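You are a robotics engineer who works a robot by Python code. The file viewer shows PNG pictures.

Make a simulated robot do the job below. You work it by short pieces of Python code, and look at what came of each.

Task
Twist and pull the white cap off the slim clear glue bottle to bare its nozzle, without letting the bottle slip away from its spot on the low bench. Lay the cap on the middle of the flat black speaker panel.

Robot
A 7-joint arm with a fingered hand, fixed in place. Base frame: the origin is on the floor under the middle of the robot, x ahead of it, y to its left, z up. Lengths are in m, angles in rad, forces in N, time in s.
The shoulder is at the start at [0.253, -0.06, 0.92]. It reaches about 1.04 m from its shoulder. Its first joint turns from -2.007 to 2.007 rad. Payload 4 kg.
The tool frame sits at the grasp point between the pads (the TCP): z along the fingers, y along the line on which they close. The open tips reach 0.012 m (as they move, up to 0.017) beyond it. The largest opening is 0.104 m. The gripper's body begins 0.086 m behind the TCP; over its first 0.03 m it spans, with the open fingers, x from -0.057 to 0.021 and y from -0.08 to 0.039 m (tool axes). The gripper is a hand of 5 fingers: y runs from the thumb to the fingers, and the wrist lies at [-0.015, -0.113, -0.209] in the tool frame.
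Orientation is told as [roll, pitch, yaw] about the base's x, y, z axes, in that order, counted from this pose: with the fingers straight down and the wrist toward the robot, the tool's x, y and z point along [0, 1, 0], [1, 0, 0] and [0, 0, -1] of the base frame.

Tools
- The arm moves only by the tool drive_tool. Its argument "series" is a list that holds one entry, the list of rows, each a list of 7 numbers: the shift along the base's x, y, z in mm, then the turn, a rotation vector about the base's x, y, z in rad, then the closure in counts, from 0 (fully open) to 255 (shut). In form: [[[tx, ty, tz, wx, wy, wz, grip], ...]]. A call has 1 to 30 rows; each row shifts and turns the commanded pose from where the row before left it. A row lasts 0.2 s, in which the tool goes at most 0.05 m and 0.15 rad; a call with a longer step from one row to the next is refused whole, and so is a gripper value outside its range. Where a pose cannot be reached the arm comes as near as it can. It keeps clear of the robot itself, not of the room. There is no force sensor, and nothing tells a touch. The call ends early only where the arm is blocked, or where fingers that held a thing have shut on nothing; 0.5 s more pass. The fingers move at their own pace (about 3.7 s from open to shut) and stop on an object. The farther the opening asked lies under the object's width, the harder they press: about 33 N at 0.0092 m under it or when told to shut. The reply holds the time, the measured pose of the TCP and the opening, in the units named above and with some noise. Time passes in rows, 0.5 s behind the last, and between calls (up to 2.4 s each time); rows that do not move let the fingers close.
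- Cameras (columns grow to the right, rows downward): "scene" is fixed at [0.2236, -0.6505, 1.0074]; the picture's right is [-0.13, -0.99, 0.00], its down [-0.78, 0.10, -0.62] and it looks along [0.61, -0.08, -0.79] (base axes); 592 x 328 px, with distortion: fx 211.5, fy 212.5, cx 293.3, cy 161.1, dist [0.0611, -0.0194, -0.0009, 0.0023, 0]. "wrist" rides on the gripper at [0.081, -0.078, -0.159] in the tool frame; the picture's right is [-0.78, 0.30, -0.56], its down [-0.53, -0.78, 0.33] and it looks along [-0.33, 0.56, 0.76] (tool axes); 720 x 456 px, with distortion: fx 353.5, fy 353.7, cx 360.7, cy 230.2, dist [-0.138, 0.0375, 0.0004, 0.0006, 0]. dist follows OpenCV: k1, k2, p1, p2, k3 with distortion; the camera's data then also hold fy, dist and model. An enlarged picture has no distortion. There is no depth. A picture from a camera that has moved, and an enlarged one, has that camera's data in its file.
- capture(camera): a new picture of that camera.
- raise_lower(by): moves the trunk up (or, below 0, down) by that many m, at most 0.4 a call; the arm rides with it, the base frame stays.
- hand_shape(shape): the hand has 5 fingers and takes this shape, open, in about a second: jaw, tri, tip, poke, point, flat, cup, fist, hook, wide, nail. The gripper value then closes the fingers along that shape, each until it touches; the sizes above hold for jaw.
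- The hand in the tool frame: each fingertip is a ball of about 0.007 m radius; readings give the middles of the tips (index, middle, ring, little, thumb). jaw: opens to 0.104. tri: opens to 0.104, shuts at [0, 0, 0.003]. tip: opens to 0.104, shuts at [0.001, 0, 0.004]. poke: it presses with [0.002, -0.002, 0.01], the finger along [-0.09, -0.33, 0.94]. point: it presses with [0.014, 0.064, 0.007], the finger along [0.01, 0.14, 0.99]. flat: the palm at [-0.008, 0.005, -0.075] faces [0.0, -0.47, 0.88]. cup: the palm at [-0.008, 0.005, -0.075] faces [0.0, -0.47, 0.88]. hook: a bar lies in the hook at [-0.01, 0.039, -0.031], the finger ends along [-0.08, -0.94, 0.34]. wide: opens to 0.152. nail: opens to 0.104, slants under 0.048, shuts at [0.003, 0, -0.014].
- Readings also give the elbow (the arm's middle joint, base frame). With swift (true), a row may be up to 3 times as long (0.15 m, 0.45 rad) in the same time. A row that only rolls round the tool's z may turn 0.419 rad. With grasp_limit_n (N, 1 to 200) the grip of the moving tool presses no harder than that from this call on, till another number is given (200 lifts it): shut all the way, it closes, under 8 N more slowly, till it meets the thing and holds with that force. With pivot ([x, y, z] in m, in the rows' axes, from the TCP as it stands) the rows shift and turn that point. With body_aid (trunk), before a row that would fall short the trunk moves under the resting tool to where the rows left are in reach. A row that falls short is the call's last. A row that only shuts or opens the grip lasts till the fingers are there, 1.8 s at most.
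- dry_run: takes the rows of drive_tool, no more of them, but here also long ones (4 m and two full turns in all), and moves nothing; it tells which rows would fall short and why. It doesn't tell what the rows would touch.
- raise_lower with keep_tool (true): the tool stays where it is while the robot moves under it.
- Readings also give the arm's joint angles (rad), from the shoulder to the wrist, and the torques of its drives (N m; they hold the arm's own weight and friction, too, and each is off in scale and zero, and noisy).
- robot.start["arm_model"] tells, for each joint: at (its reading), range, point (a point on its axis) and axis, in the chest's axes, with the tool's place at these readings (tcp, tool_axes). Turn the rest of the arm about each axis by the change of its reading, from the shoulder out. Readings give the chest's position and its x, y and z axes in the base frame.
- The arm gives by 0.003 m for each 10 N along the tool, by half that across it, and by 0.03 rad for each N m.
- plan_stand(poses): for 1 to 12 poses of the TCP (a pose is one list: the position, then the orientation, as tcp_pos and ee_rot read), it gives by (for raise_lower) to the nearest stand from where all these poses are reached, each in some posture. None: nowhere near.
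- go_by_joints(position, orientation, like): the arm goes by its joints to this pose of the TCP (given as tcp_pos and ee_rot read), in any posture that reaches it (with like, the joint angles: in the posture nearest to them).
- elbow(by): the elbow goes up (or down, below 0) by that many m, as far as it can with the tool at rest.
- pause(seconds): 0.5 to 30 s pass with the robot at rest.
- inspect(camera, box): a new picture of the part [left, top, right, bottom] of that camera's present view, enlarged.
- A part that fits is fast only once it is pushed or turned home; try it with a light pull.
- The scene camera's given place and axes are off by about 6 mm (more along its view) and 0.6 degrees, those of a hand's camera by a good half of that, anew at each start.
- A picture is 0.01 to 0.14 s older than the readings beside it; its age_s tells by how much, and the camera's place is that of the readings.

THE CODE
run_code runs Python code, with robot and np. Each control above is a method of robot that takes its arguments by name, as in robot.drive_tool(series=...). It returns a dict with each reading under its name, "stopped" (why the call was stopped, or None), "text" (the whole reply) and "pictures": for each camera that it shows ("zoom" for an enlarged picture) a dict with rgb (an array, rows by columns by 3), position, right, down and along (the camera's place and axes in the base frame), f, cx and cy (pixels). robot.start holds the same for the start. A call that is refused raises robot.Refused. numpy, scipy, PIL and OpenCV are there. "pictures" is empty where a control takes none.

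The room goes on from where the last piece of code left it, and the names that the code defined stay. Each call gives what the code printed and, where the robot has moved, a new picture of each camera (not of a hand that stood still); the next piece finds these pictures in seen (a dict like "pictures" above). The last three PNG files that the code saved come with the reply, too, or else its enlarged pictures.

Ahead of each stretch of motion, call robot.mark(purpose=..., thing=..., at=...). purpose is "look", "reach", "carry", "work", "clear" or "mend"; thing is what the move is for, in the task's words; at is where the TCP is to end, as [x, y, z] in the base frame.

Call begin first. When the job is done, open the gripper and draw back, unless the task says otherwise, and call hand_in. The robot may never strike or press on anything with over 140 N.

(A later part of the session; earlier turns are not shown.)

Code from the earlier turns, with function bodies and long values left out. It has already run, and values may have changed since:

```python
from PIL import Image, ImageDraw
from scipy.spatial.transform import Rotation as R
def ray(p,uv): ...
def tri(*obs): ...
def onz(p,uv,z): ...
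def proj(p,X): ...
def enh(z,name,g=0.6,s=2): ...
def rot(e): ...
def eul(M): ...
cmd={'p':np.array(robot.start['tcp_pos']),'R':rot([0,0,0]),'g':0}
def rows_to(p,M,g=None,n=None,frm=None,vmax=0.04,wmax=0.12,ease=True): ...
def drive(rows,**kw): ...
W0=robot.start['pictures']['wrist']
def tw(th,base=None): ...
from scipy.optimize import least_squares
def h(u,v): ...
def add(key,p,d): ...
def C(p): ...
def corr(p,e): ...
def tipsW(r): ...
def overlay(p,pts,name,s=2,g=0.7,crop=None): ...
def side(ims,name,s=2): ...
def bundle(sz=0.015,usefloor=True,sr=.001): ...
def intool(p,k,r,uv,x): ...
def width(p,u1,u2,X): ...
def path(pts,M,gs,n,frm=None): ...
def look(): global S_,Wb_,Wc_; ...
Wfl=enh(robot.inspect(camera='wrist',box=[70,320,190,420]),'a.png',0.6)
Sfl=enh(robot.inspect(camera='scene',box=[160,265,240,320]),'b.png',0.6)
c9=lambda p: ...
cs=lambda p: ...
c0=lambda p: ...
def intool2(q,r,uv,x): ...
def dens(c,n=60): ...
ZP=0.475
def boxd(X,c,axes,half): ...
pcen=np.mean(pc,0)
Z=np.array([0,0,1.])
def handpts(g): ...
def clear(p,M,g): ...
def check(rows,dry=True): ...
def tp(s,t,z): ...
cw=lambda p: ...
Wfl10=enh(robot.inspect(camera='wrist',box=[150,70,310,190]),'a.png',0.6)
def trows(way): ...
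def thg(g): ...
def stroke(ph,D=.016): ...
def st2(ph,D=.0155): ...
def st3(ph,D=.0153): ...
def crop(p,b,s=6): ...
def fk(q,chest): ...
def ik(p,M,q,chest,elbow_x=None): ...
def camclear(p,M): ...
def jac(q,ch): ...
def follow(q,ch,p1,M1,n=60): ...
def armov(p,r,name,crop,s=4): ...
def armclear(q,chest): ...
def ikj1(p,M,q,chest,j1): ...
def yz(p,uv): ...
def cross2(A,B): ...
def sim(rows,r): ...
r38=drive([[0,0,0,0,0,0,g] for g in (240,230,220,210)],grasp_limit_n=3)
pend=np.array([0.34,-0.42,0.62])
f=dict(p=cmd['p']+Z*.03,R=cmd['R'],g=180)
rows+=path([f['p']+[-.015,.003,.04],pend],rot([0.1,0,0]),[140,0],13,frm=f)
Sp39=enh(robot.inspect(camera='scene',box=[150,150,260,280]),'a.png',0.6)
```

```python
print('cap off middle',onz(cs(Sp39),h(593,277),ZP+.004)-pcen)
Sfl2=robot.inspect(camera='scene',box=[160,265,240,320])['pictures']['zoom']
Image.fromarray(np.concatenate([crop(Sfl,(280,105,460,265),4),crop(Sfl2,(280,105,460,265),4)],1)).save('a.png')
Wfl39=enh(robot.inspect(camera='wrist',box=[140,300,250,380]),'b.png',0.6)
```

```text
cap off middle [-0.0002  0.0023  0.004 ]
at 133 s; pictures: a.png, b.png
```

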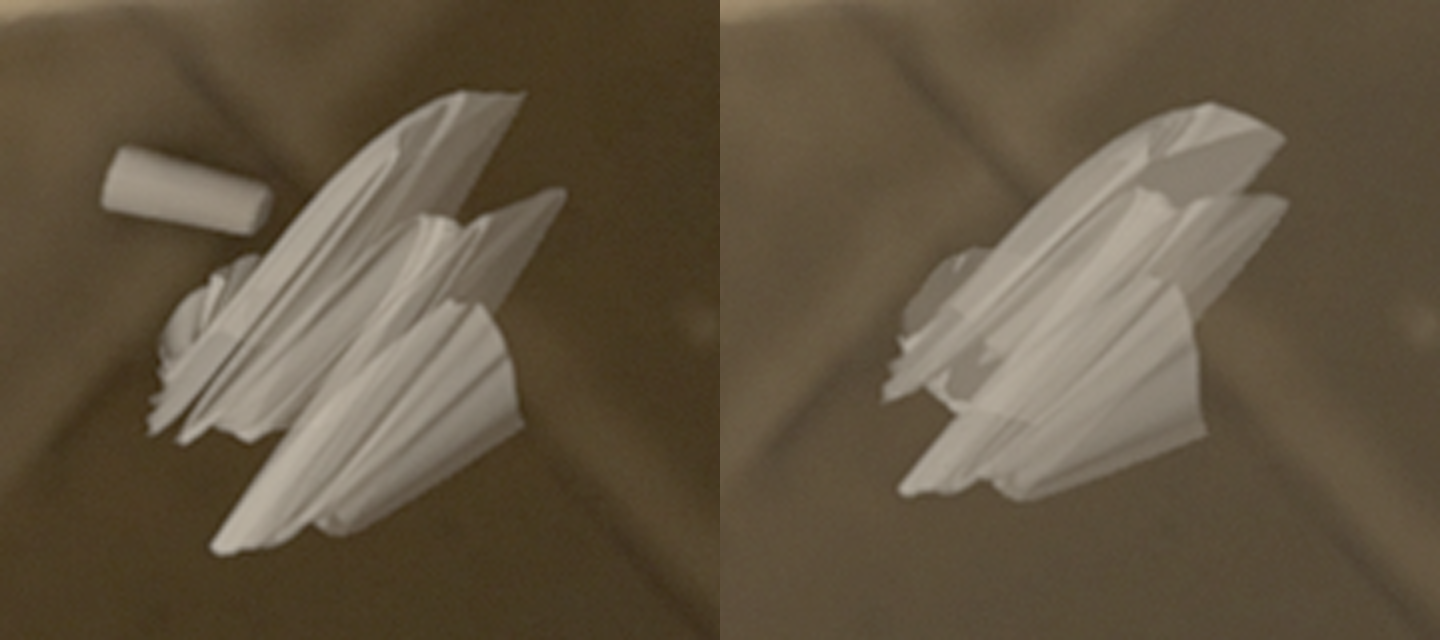

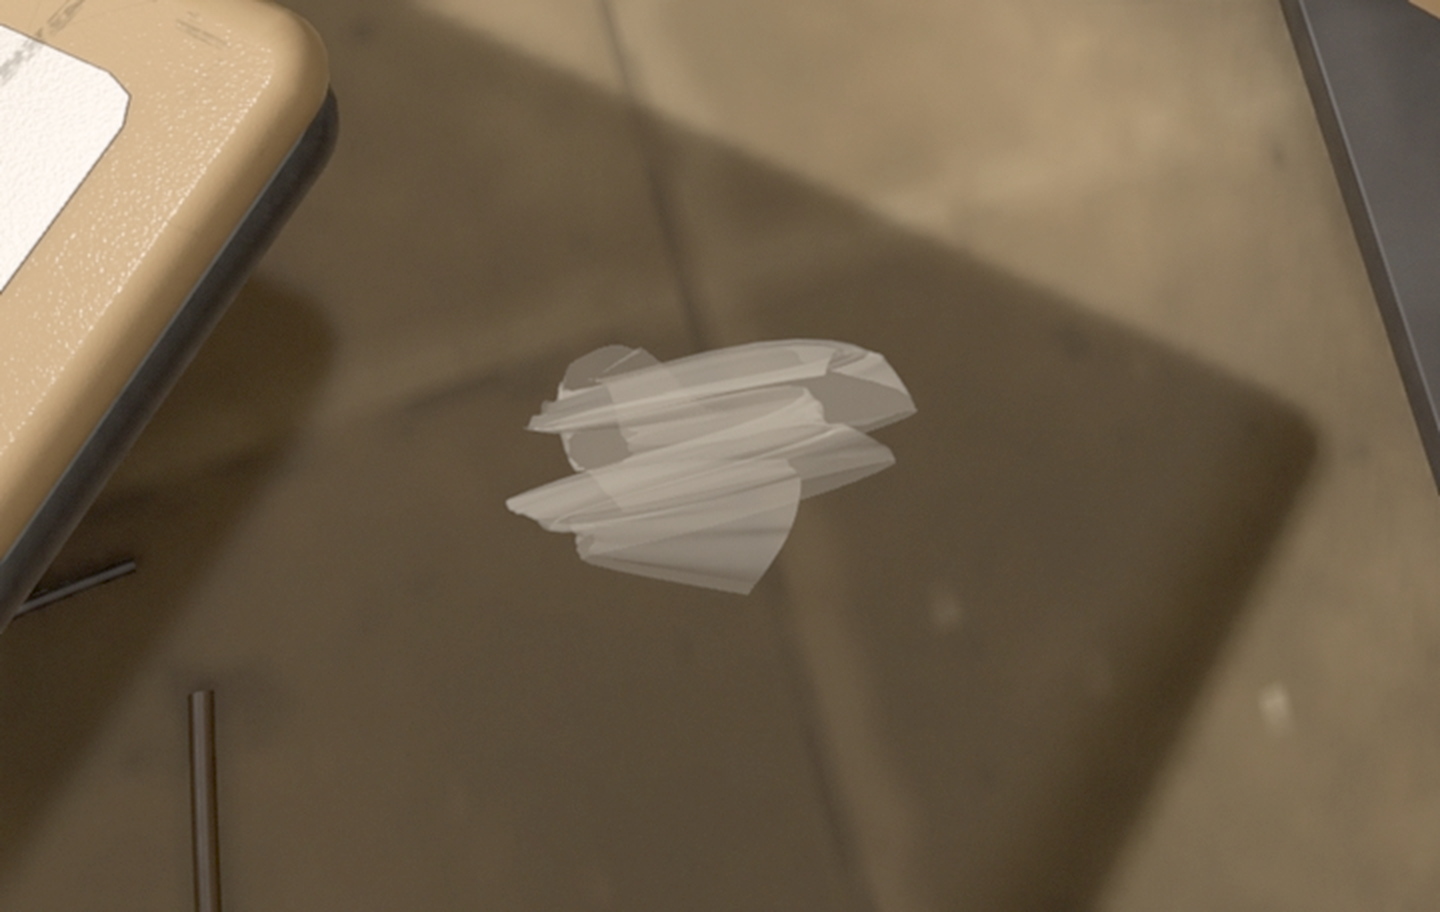

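```python
sc=lambda x,y:(280+(x-1.5)/4,105+(y-1.5)/4)
pts=[((526,93),(1021,623),(563,799),(565,140),(916,411)),((566,192),(941,714),(475,765),(568,203),(895,461)),((524,426),(745,782),(394,637),(487,435),(749,595)),
 ((212,549),(557,594),(518,456),(178,489),(506,504)),((149,435),(639,505),(600,490),(162,403),(527,430)),((447,299),(806,716),(467,667),(432,278),(788,462)),((398,148),(926,613),(583,730),(428,163),(829,374))]
B=[tri((cs(Sfl),sc(*p[0])),(c9(Wfl),h(*p[1])),(cw(Wfl10),h(*p[2]))) for p in pts];print(B);XB=np.array([b[0] for b in B]);c=XB.mean(0)
def f(x):
    X=(XB-c)@R.from_rotvec(x[:3]).as_matrix().T+c+x[3:6]
    return np.r_[(proj(cs(Sfl2),X)-[sc(*p[3]) for p in pts]).ravel(),(proj(cw(Wfl39),X)+x[6:]-[h(*p[4]) for p in pts]).ravel(),x[6:]/3]
s=least_squares(f,np.zeros(8));print('turn deg',np.degrees(s.x[:3]),np.degrees(np.linalg.norm(s.x[:3])),'shift',s.x[3:6],'res',np.abs(s.fun).max())
Sz=robot.inspect(camera='scene',box=[150,150,260,280])['pictures']['zoom']
Image.fromarray(np.concatenate([crop(Sp39,(140,40,360,180),3),crop(Sz,(140,40,360,180),3)],1)).save('a.png')
```

```text
[(array([ 0.3966, -0.3754,  0.0001]), [0.001, 0.0008, 0.0018]), (array([ 0.3807, -0.3841,  0.0029]), [0.0007, 0.0009, 0.0015]), (array([ 0.3494, -0.3798,  0.0005]), [0.0006, 0.0018, 0.0013]), (array([ 0.3365, -0.3341,  0.0113]), [0.0008, 0.0008, 0.0016]), (array([ 0.3525, -0.3247,  0.0181]), [0.0008, 0.0009, 0.0016]), (array([ 0.3654, -0.3704,  0.0189]), [0.0006, 0.0007, 0.0013]), (array([ 0.388 , -0.3612,  0.0218]), [0.0006, 0.0013, 0.0018])]
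turn deg [-21.109   21.3679  -9.5731] 31.52491746870898 shift [ 0.0044  0.0063 -0.0237] res 13.431944503936705
at 135 s; pictures: a.png
```

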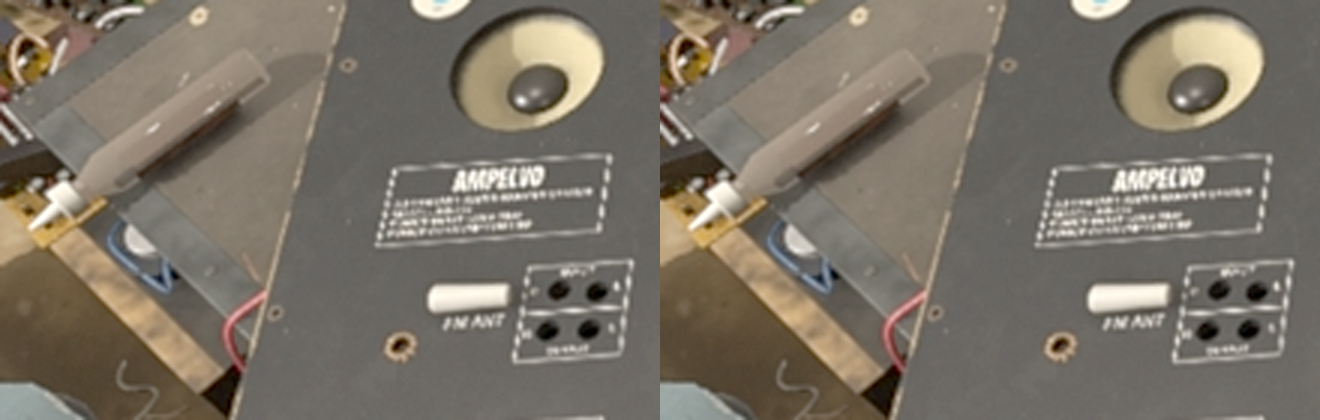

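```python
print(s.fun[:14].reshape(-1,2),s.fun[14:28].reshape(-1,2))
for p,b in zip(pts,XB): print(b,tri((cs(Sfl2),sc(*p[3])),(cw(Wfl39),h(*p[4]))))
print('floor spot',tri((cs(Sfl2),sc(698,325)),(cw(Wfl39),h(945,608))))
Sbig=robot.inspect(camera='scene',box=[195,282,228,310])['pictures']['zoom'];enh(Sbig,'a.png',.6)
Wbig=enh(robot.inspect(camera='wrist',box=[168,325,216,360]),'b.png',.6)
Image.fromarray(np.concatenate([crop(W0,(130,260,195,320),10),crop(seen['wrist'],(160,312,225,372),10)],1)).save('c.png')
```

```text
[[ 2.8158  0.4907]
 [ 1.7751  5.5207]
 [ 0.2844 -0.3937]
 [ 3.0809  4.4532]
 [ 0.4863 -4.2248]
 [-2.8273  0.1886]
 [-1.8829 -7.12  ]] [[ -2.1885   1.1387]
 [  0.1301  10.1784]
 [  7.5102   3.2685]
 [  0.3338   7.2252]
 [  0.2799  -8.3988]
 [ -4.1249  -0.7923]
 [ -4.1235 -13.4319]]
[ 0.3966 -0.3754  0.0001] (array([ 0.3883, -0.3855,  0.0092]), [0.0005, 0.0005])
[ 0.3807 -0.3841  0.0029] (array([ 0.3788, -0.3867,  0.0094]), [0.0003, 0.0003])
[ 0.3494 -0.3798  0.0005] (array([ 0.348 , -0.3756,  0.0072]), [0.0004, 0.0004])
[ 0.3365 -0.3341  0.0113] (array([ 0.3455, -0.3299,  0.0159]), [0.0002, 0.0002])
[ 0.3525 -0.3247  0.0181] (array([ 0.3579, -0.3261,  0.0163]), [0.0003, 0.0003])
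[ 0.3654 -0.3704  0.0189] (array([ 0.3691, -0.3692,  0.0227]), [0.0006, 0.0006])
[ 0.388  -0.3612  0.0218] (array([ 0.3855, -0.3676,  0.0241]), [0.0007, 0.0007])
floor spot (array([ 0.3589, -0.4085,  0.0077]), [0.0004, 0.0004])
at 137 s; pictures: a.png, b.png, c.png
```

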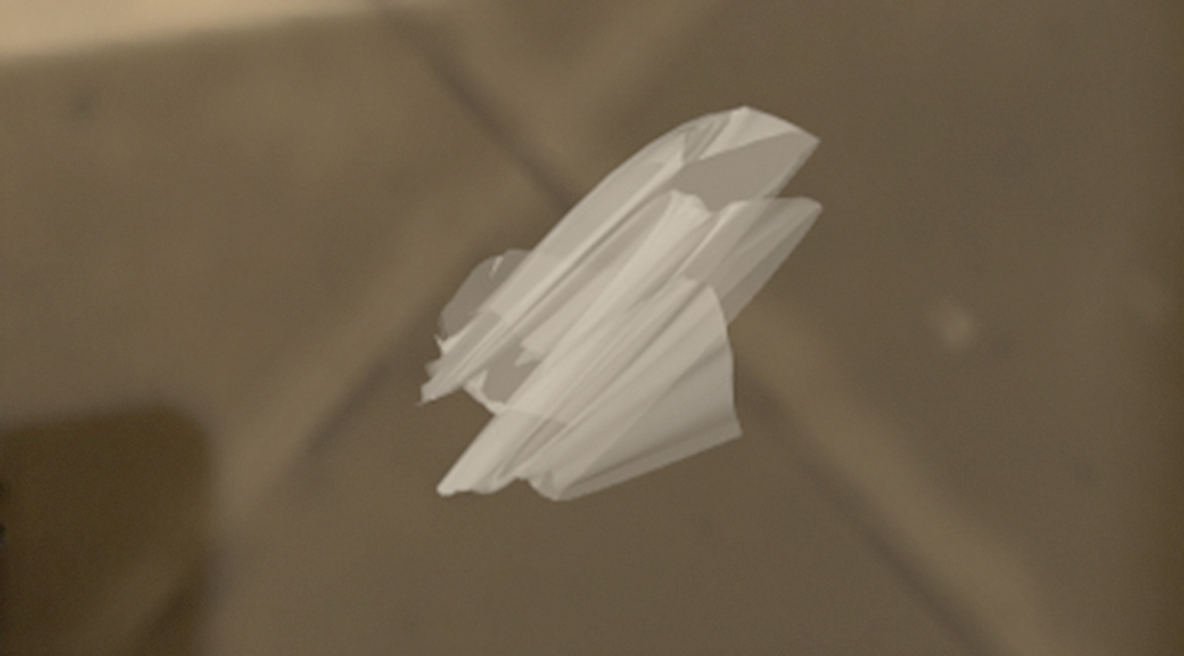

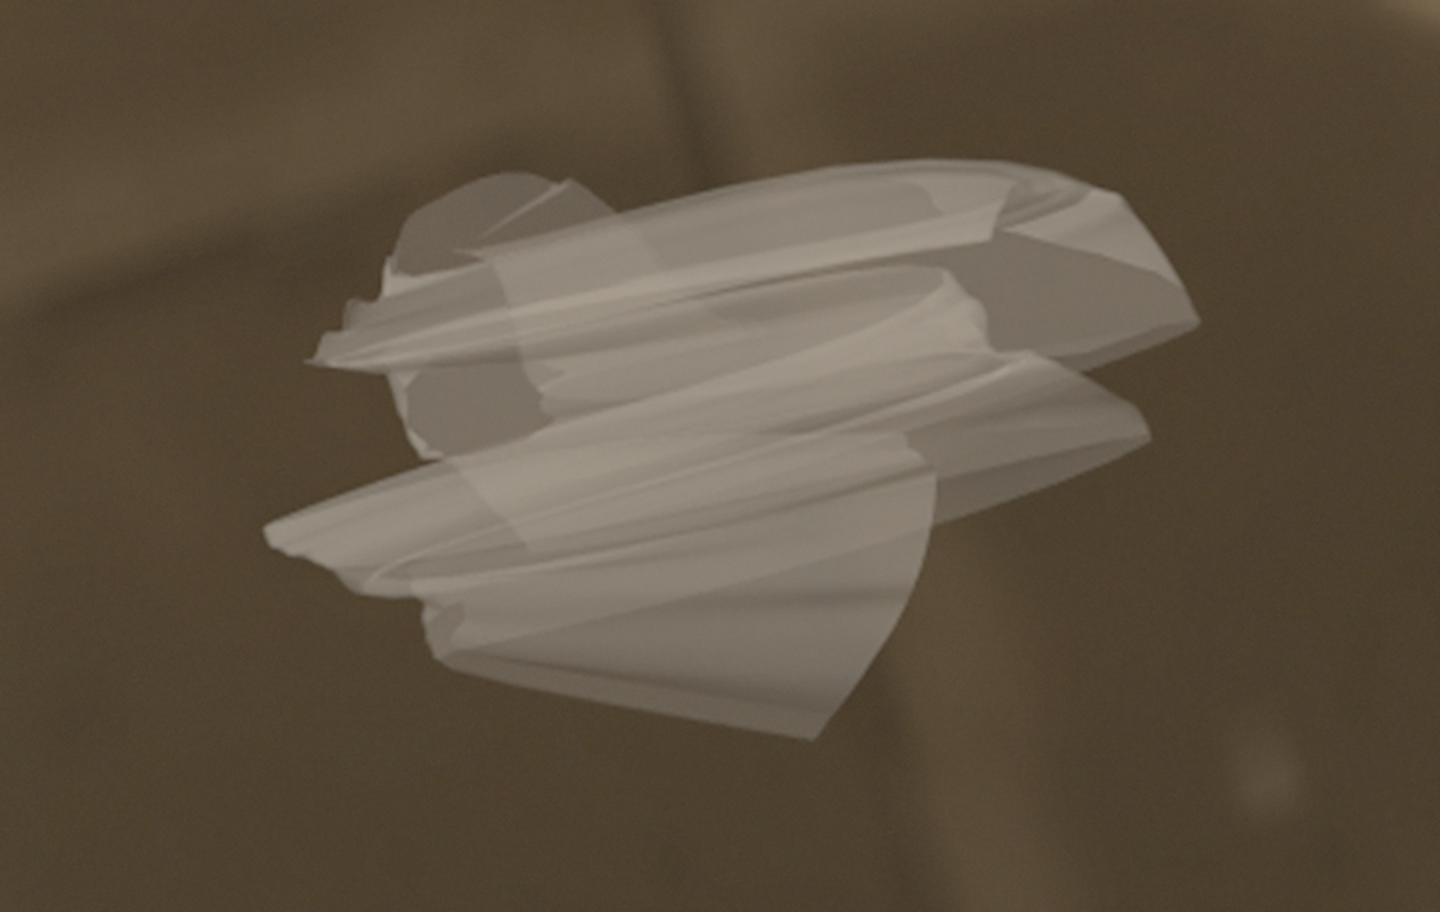

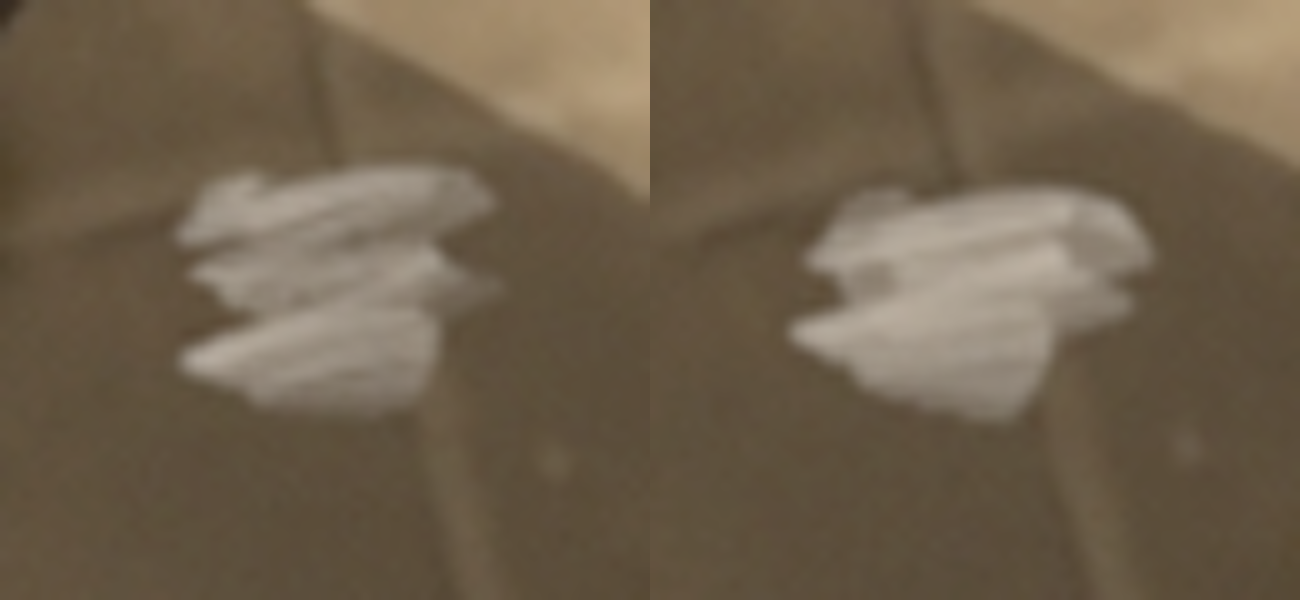

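Request:
hand_in()

```text
Handed in.
```

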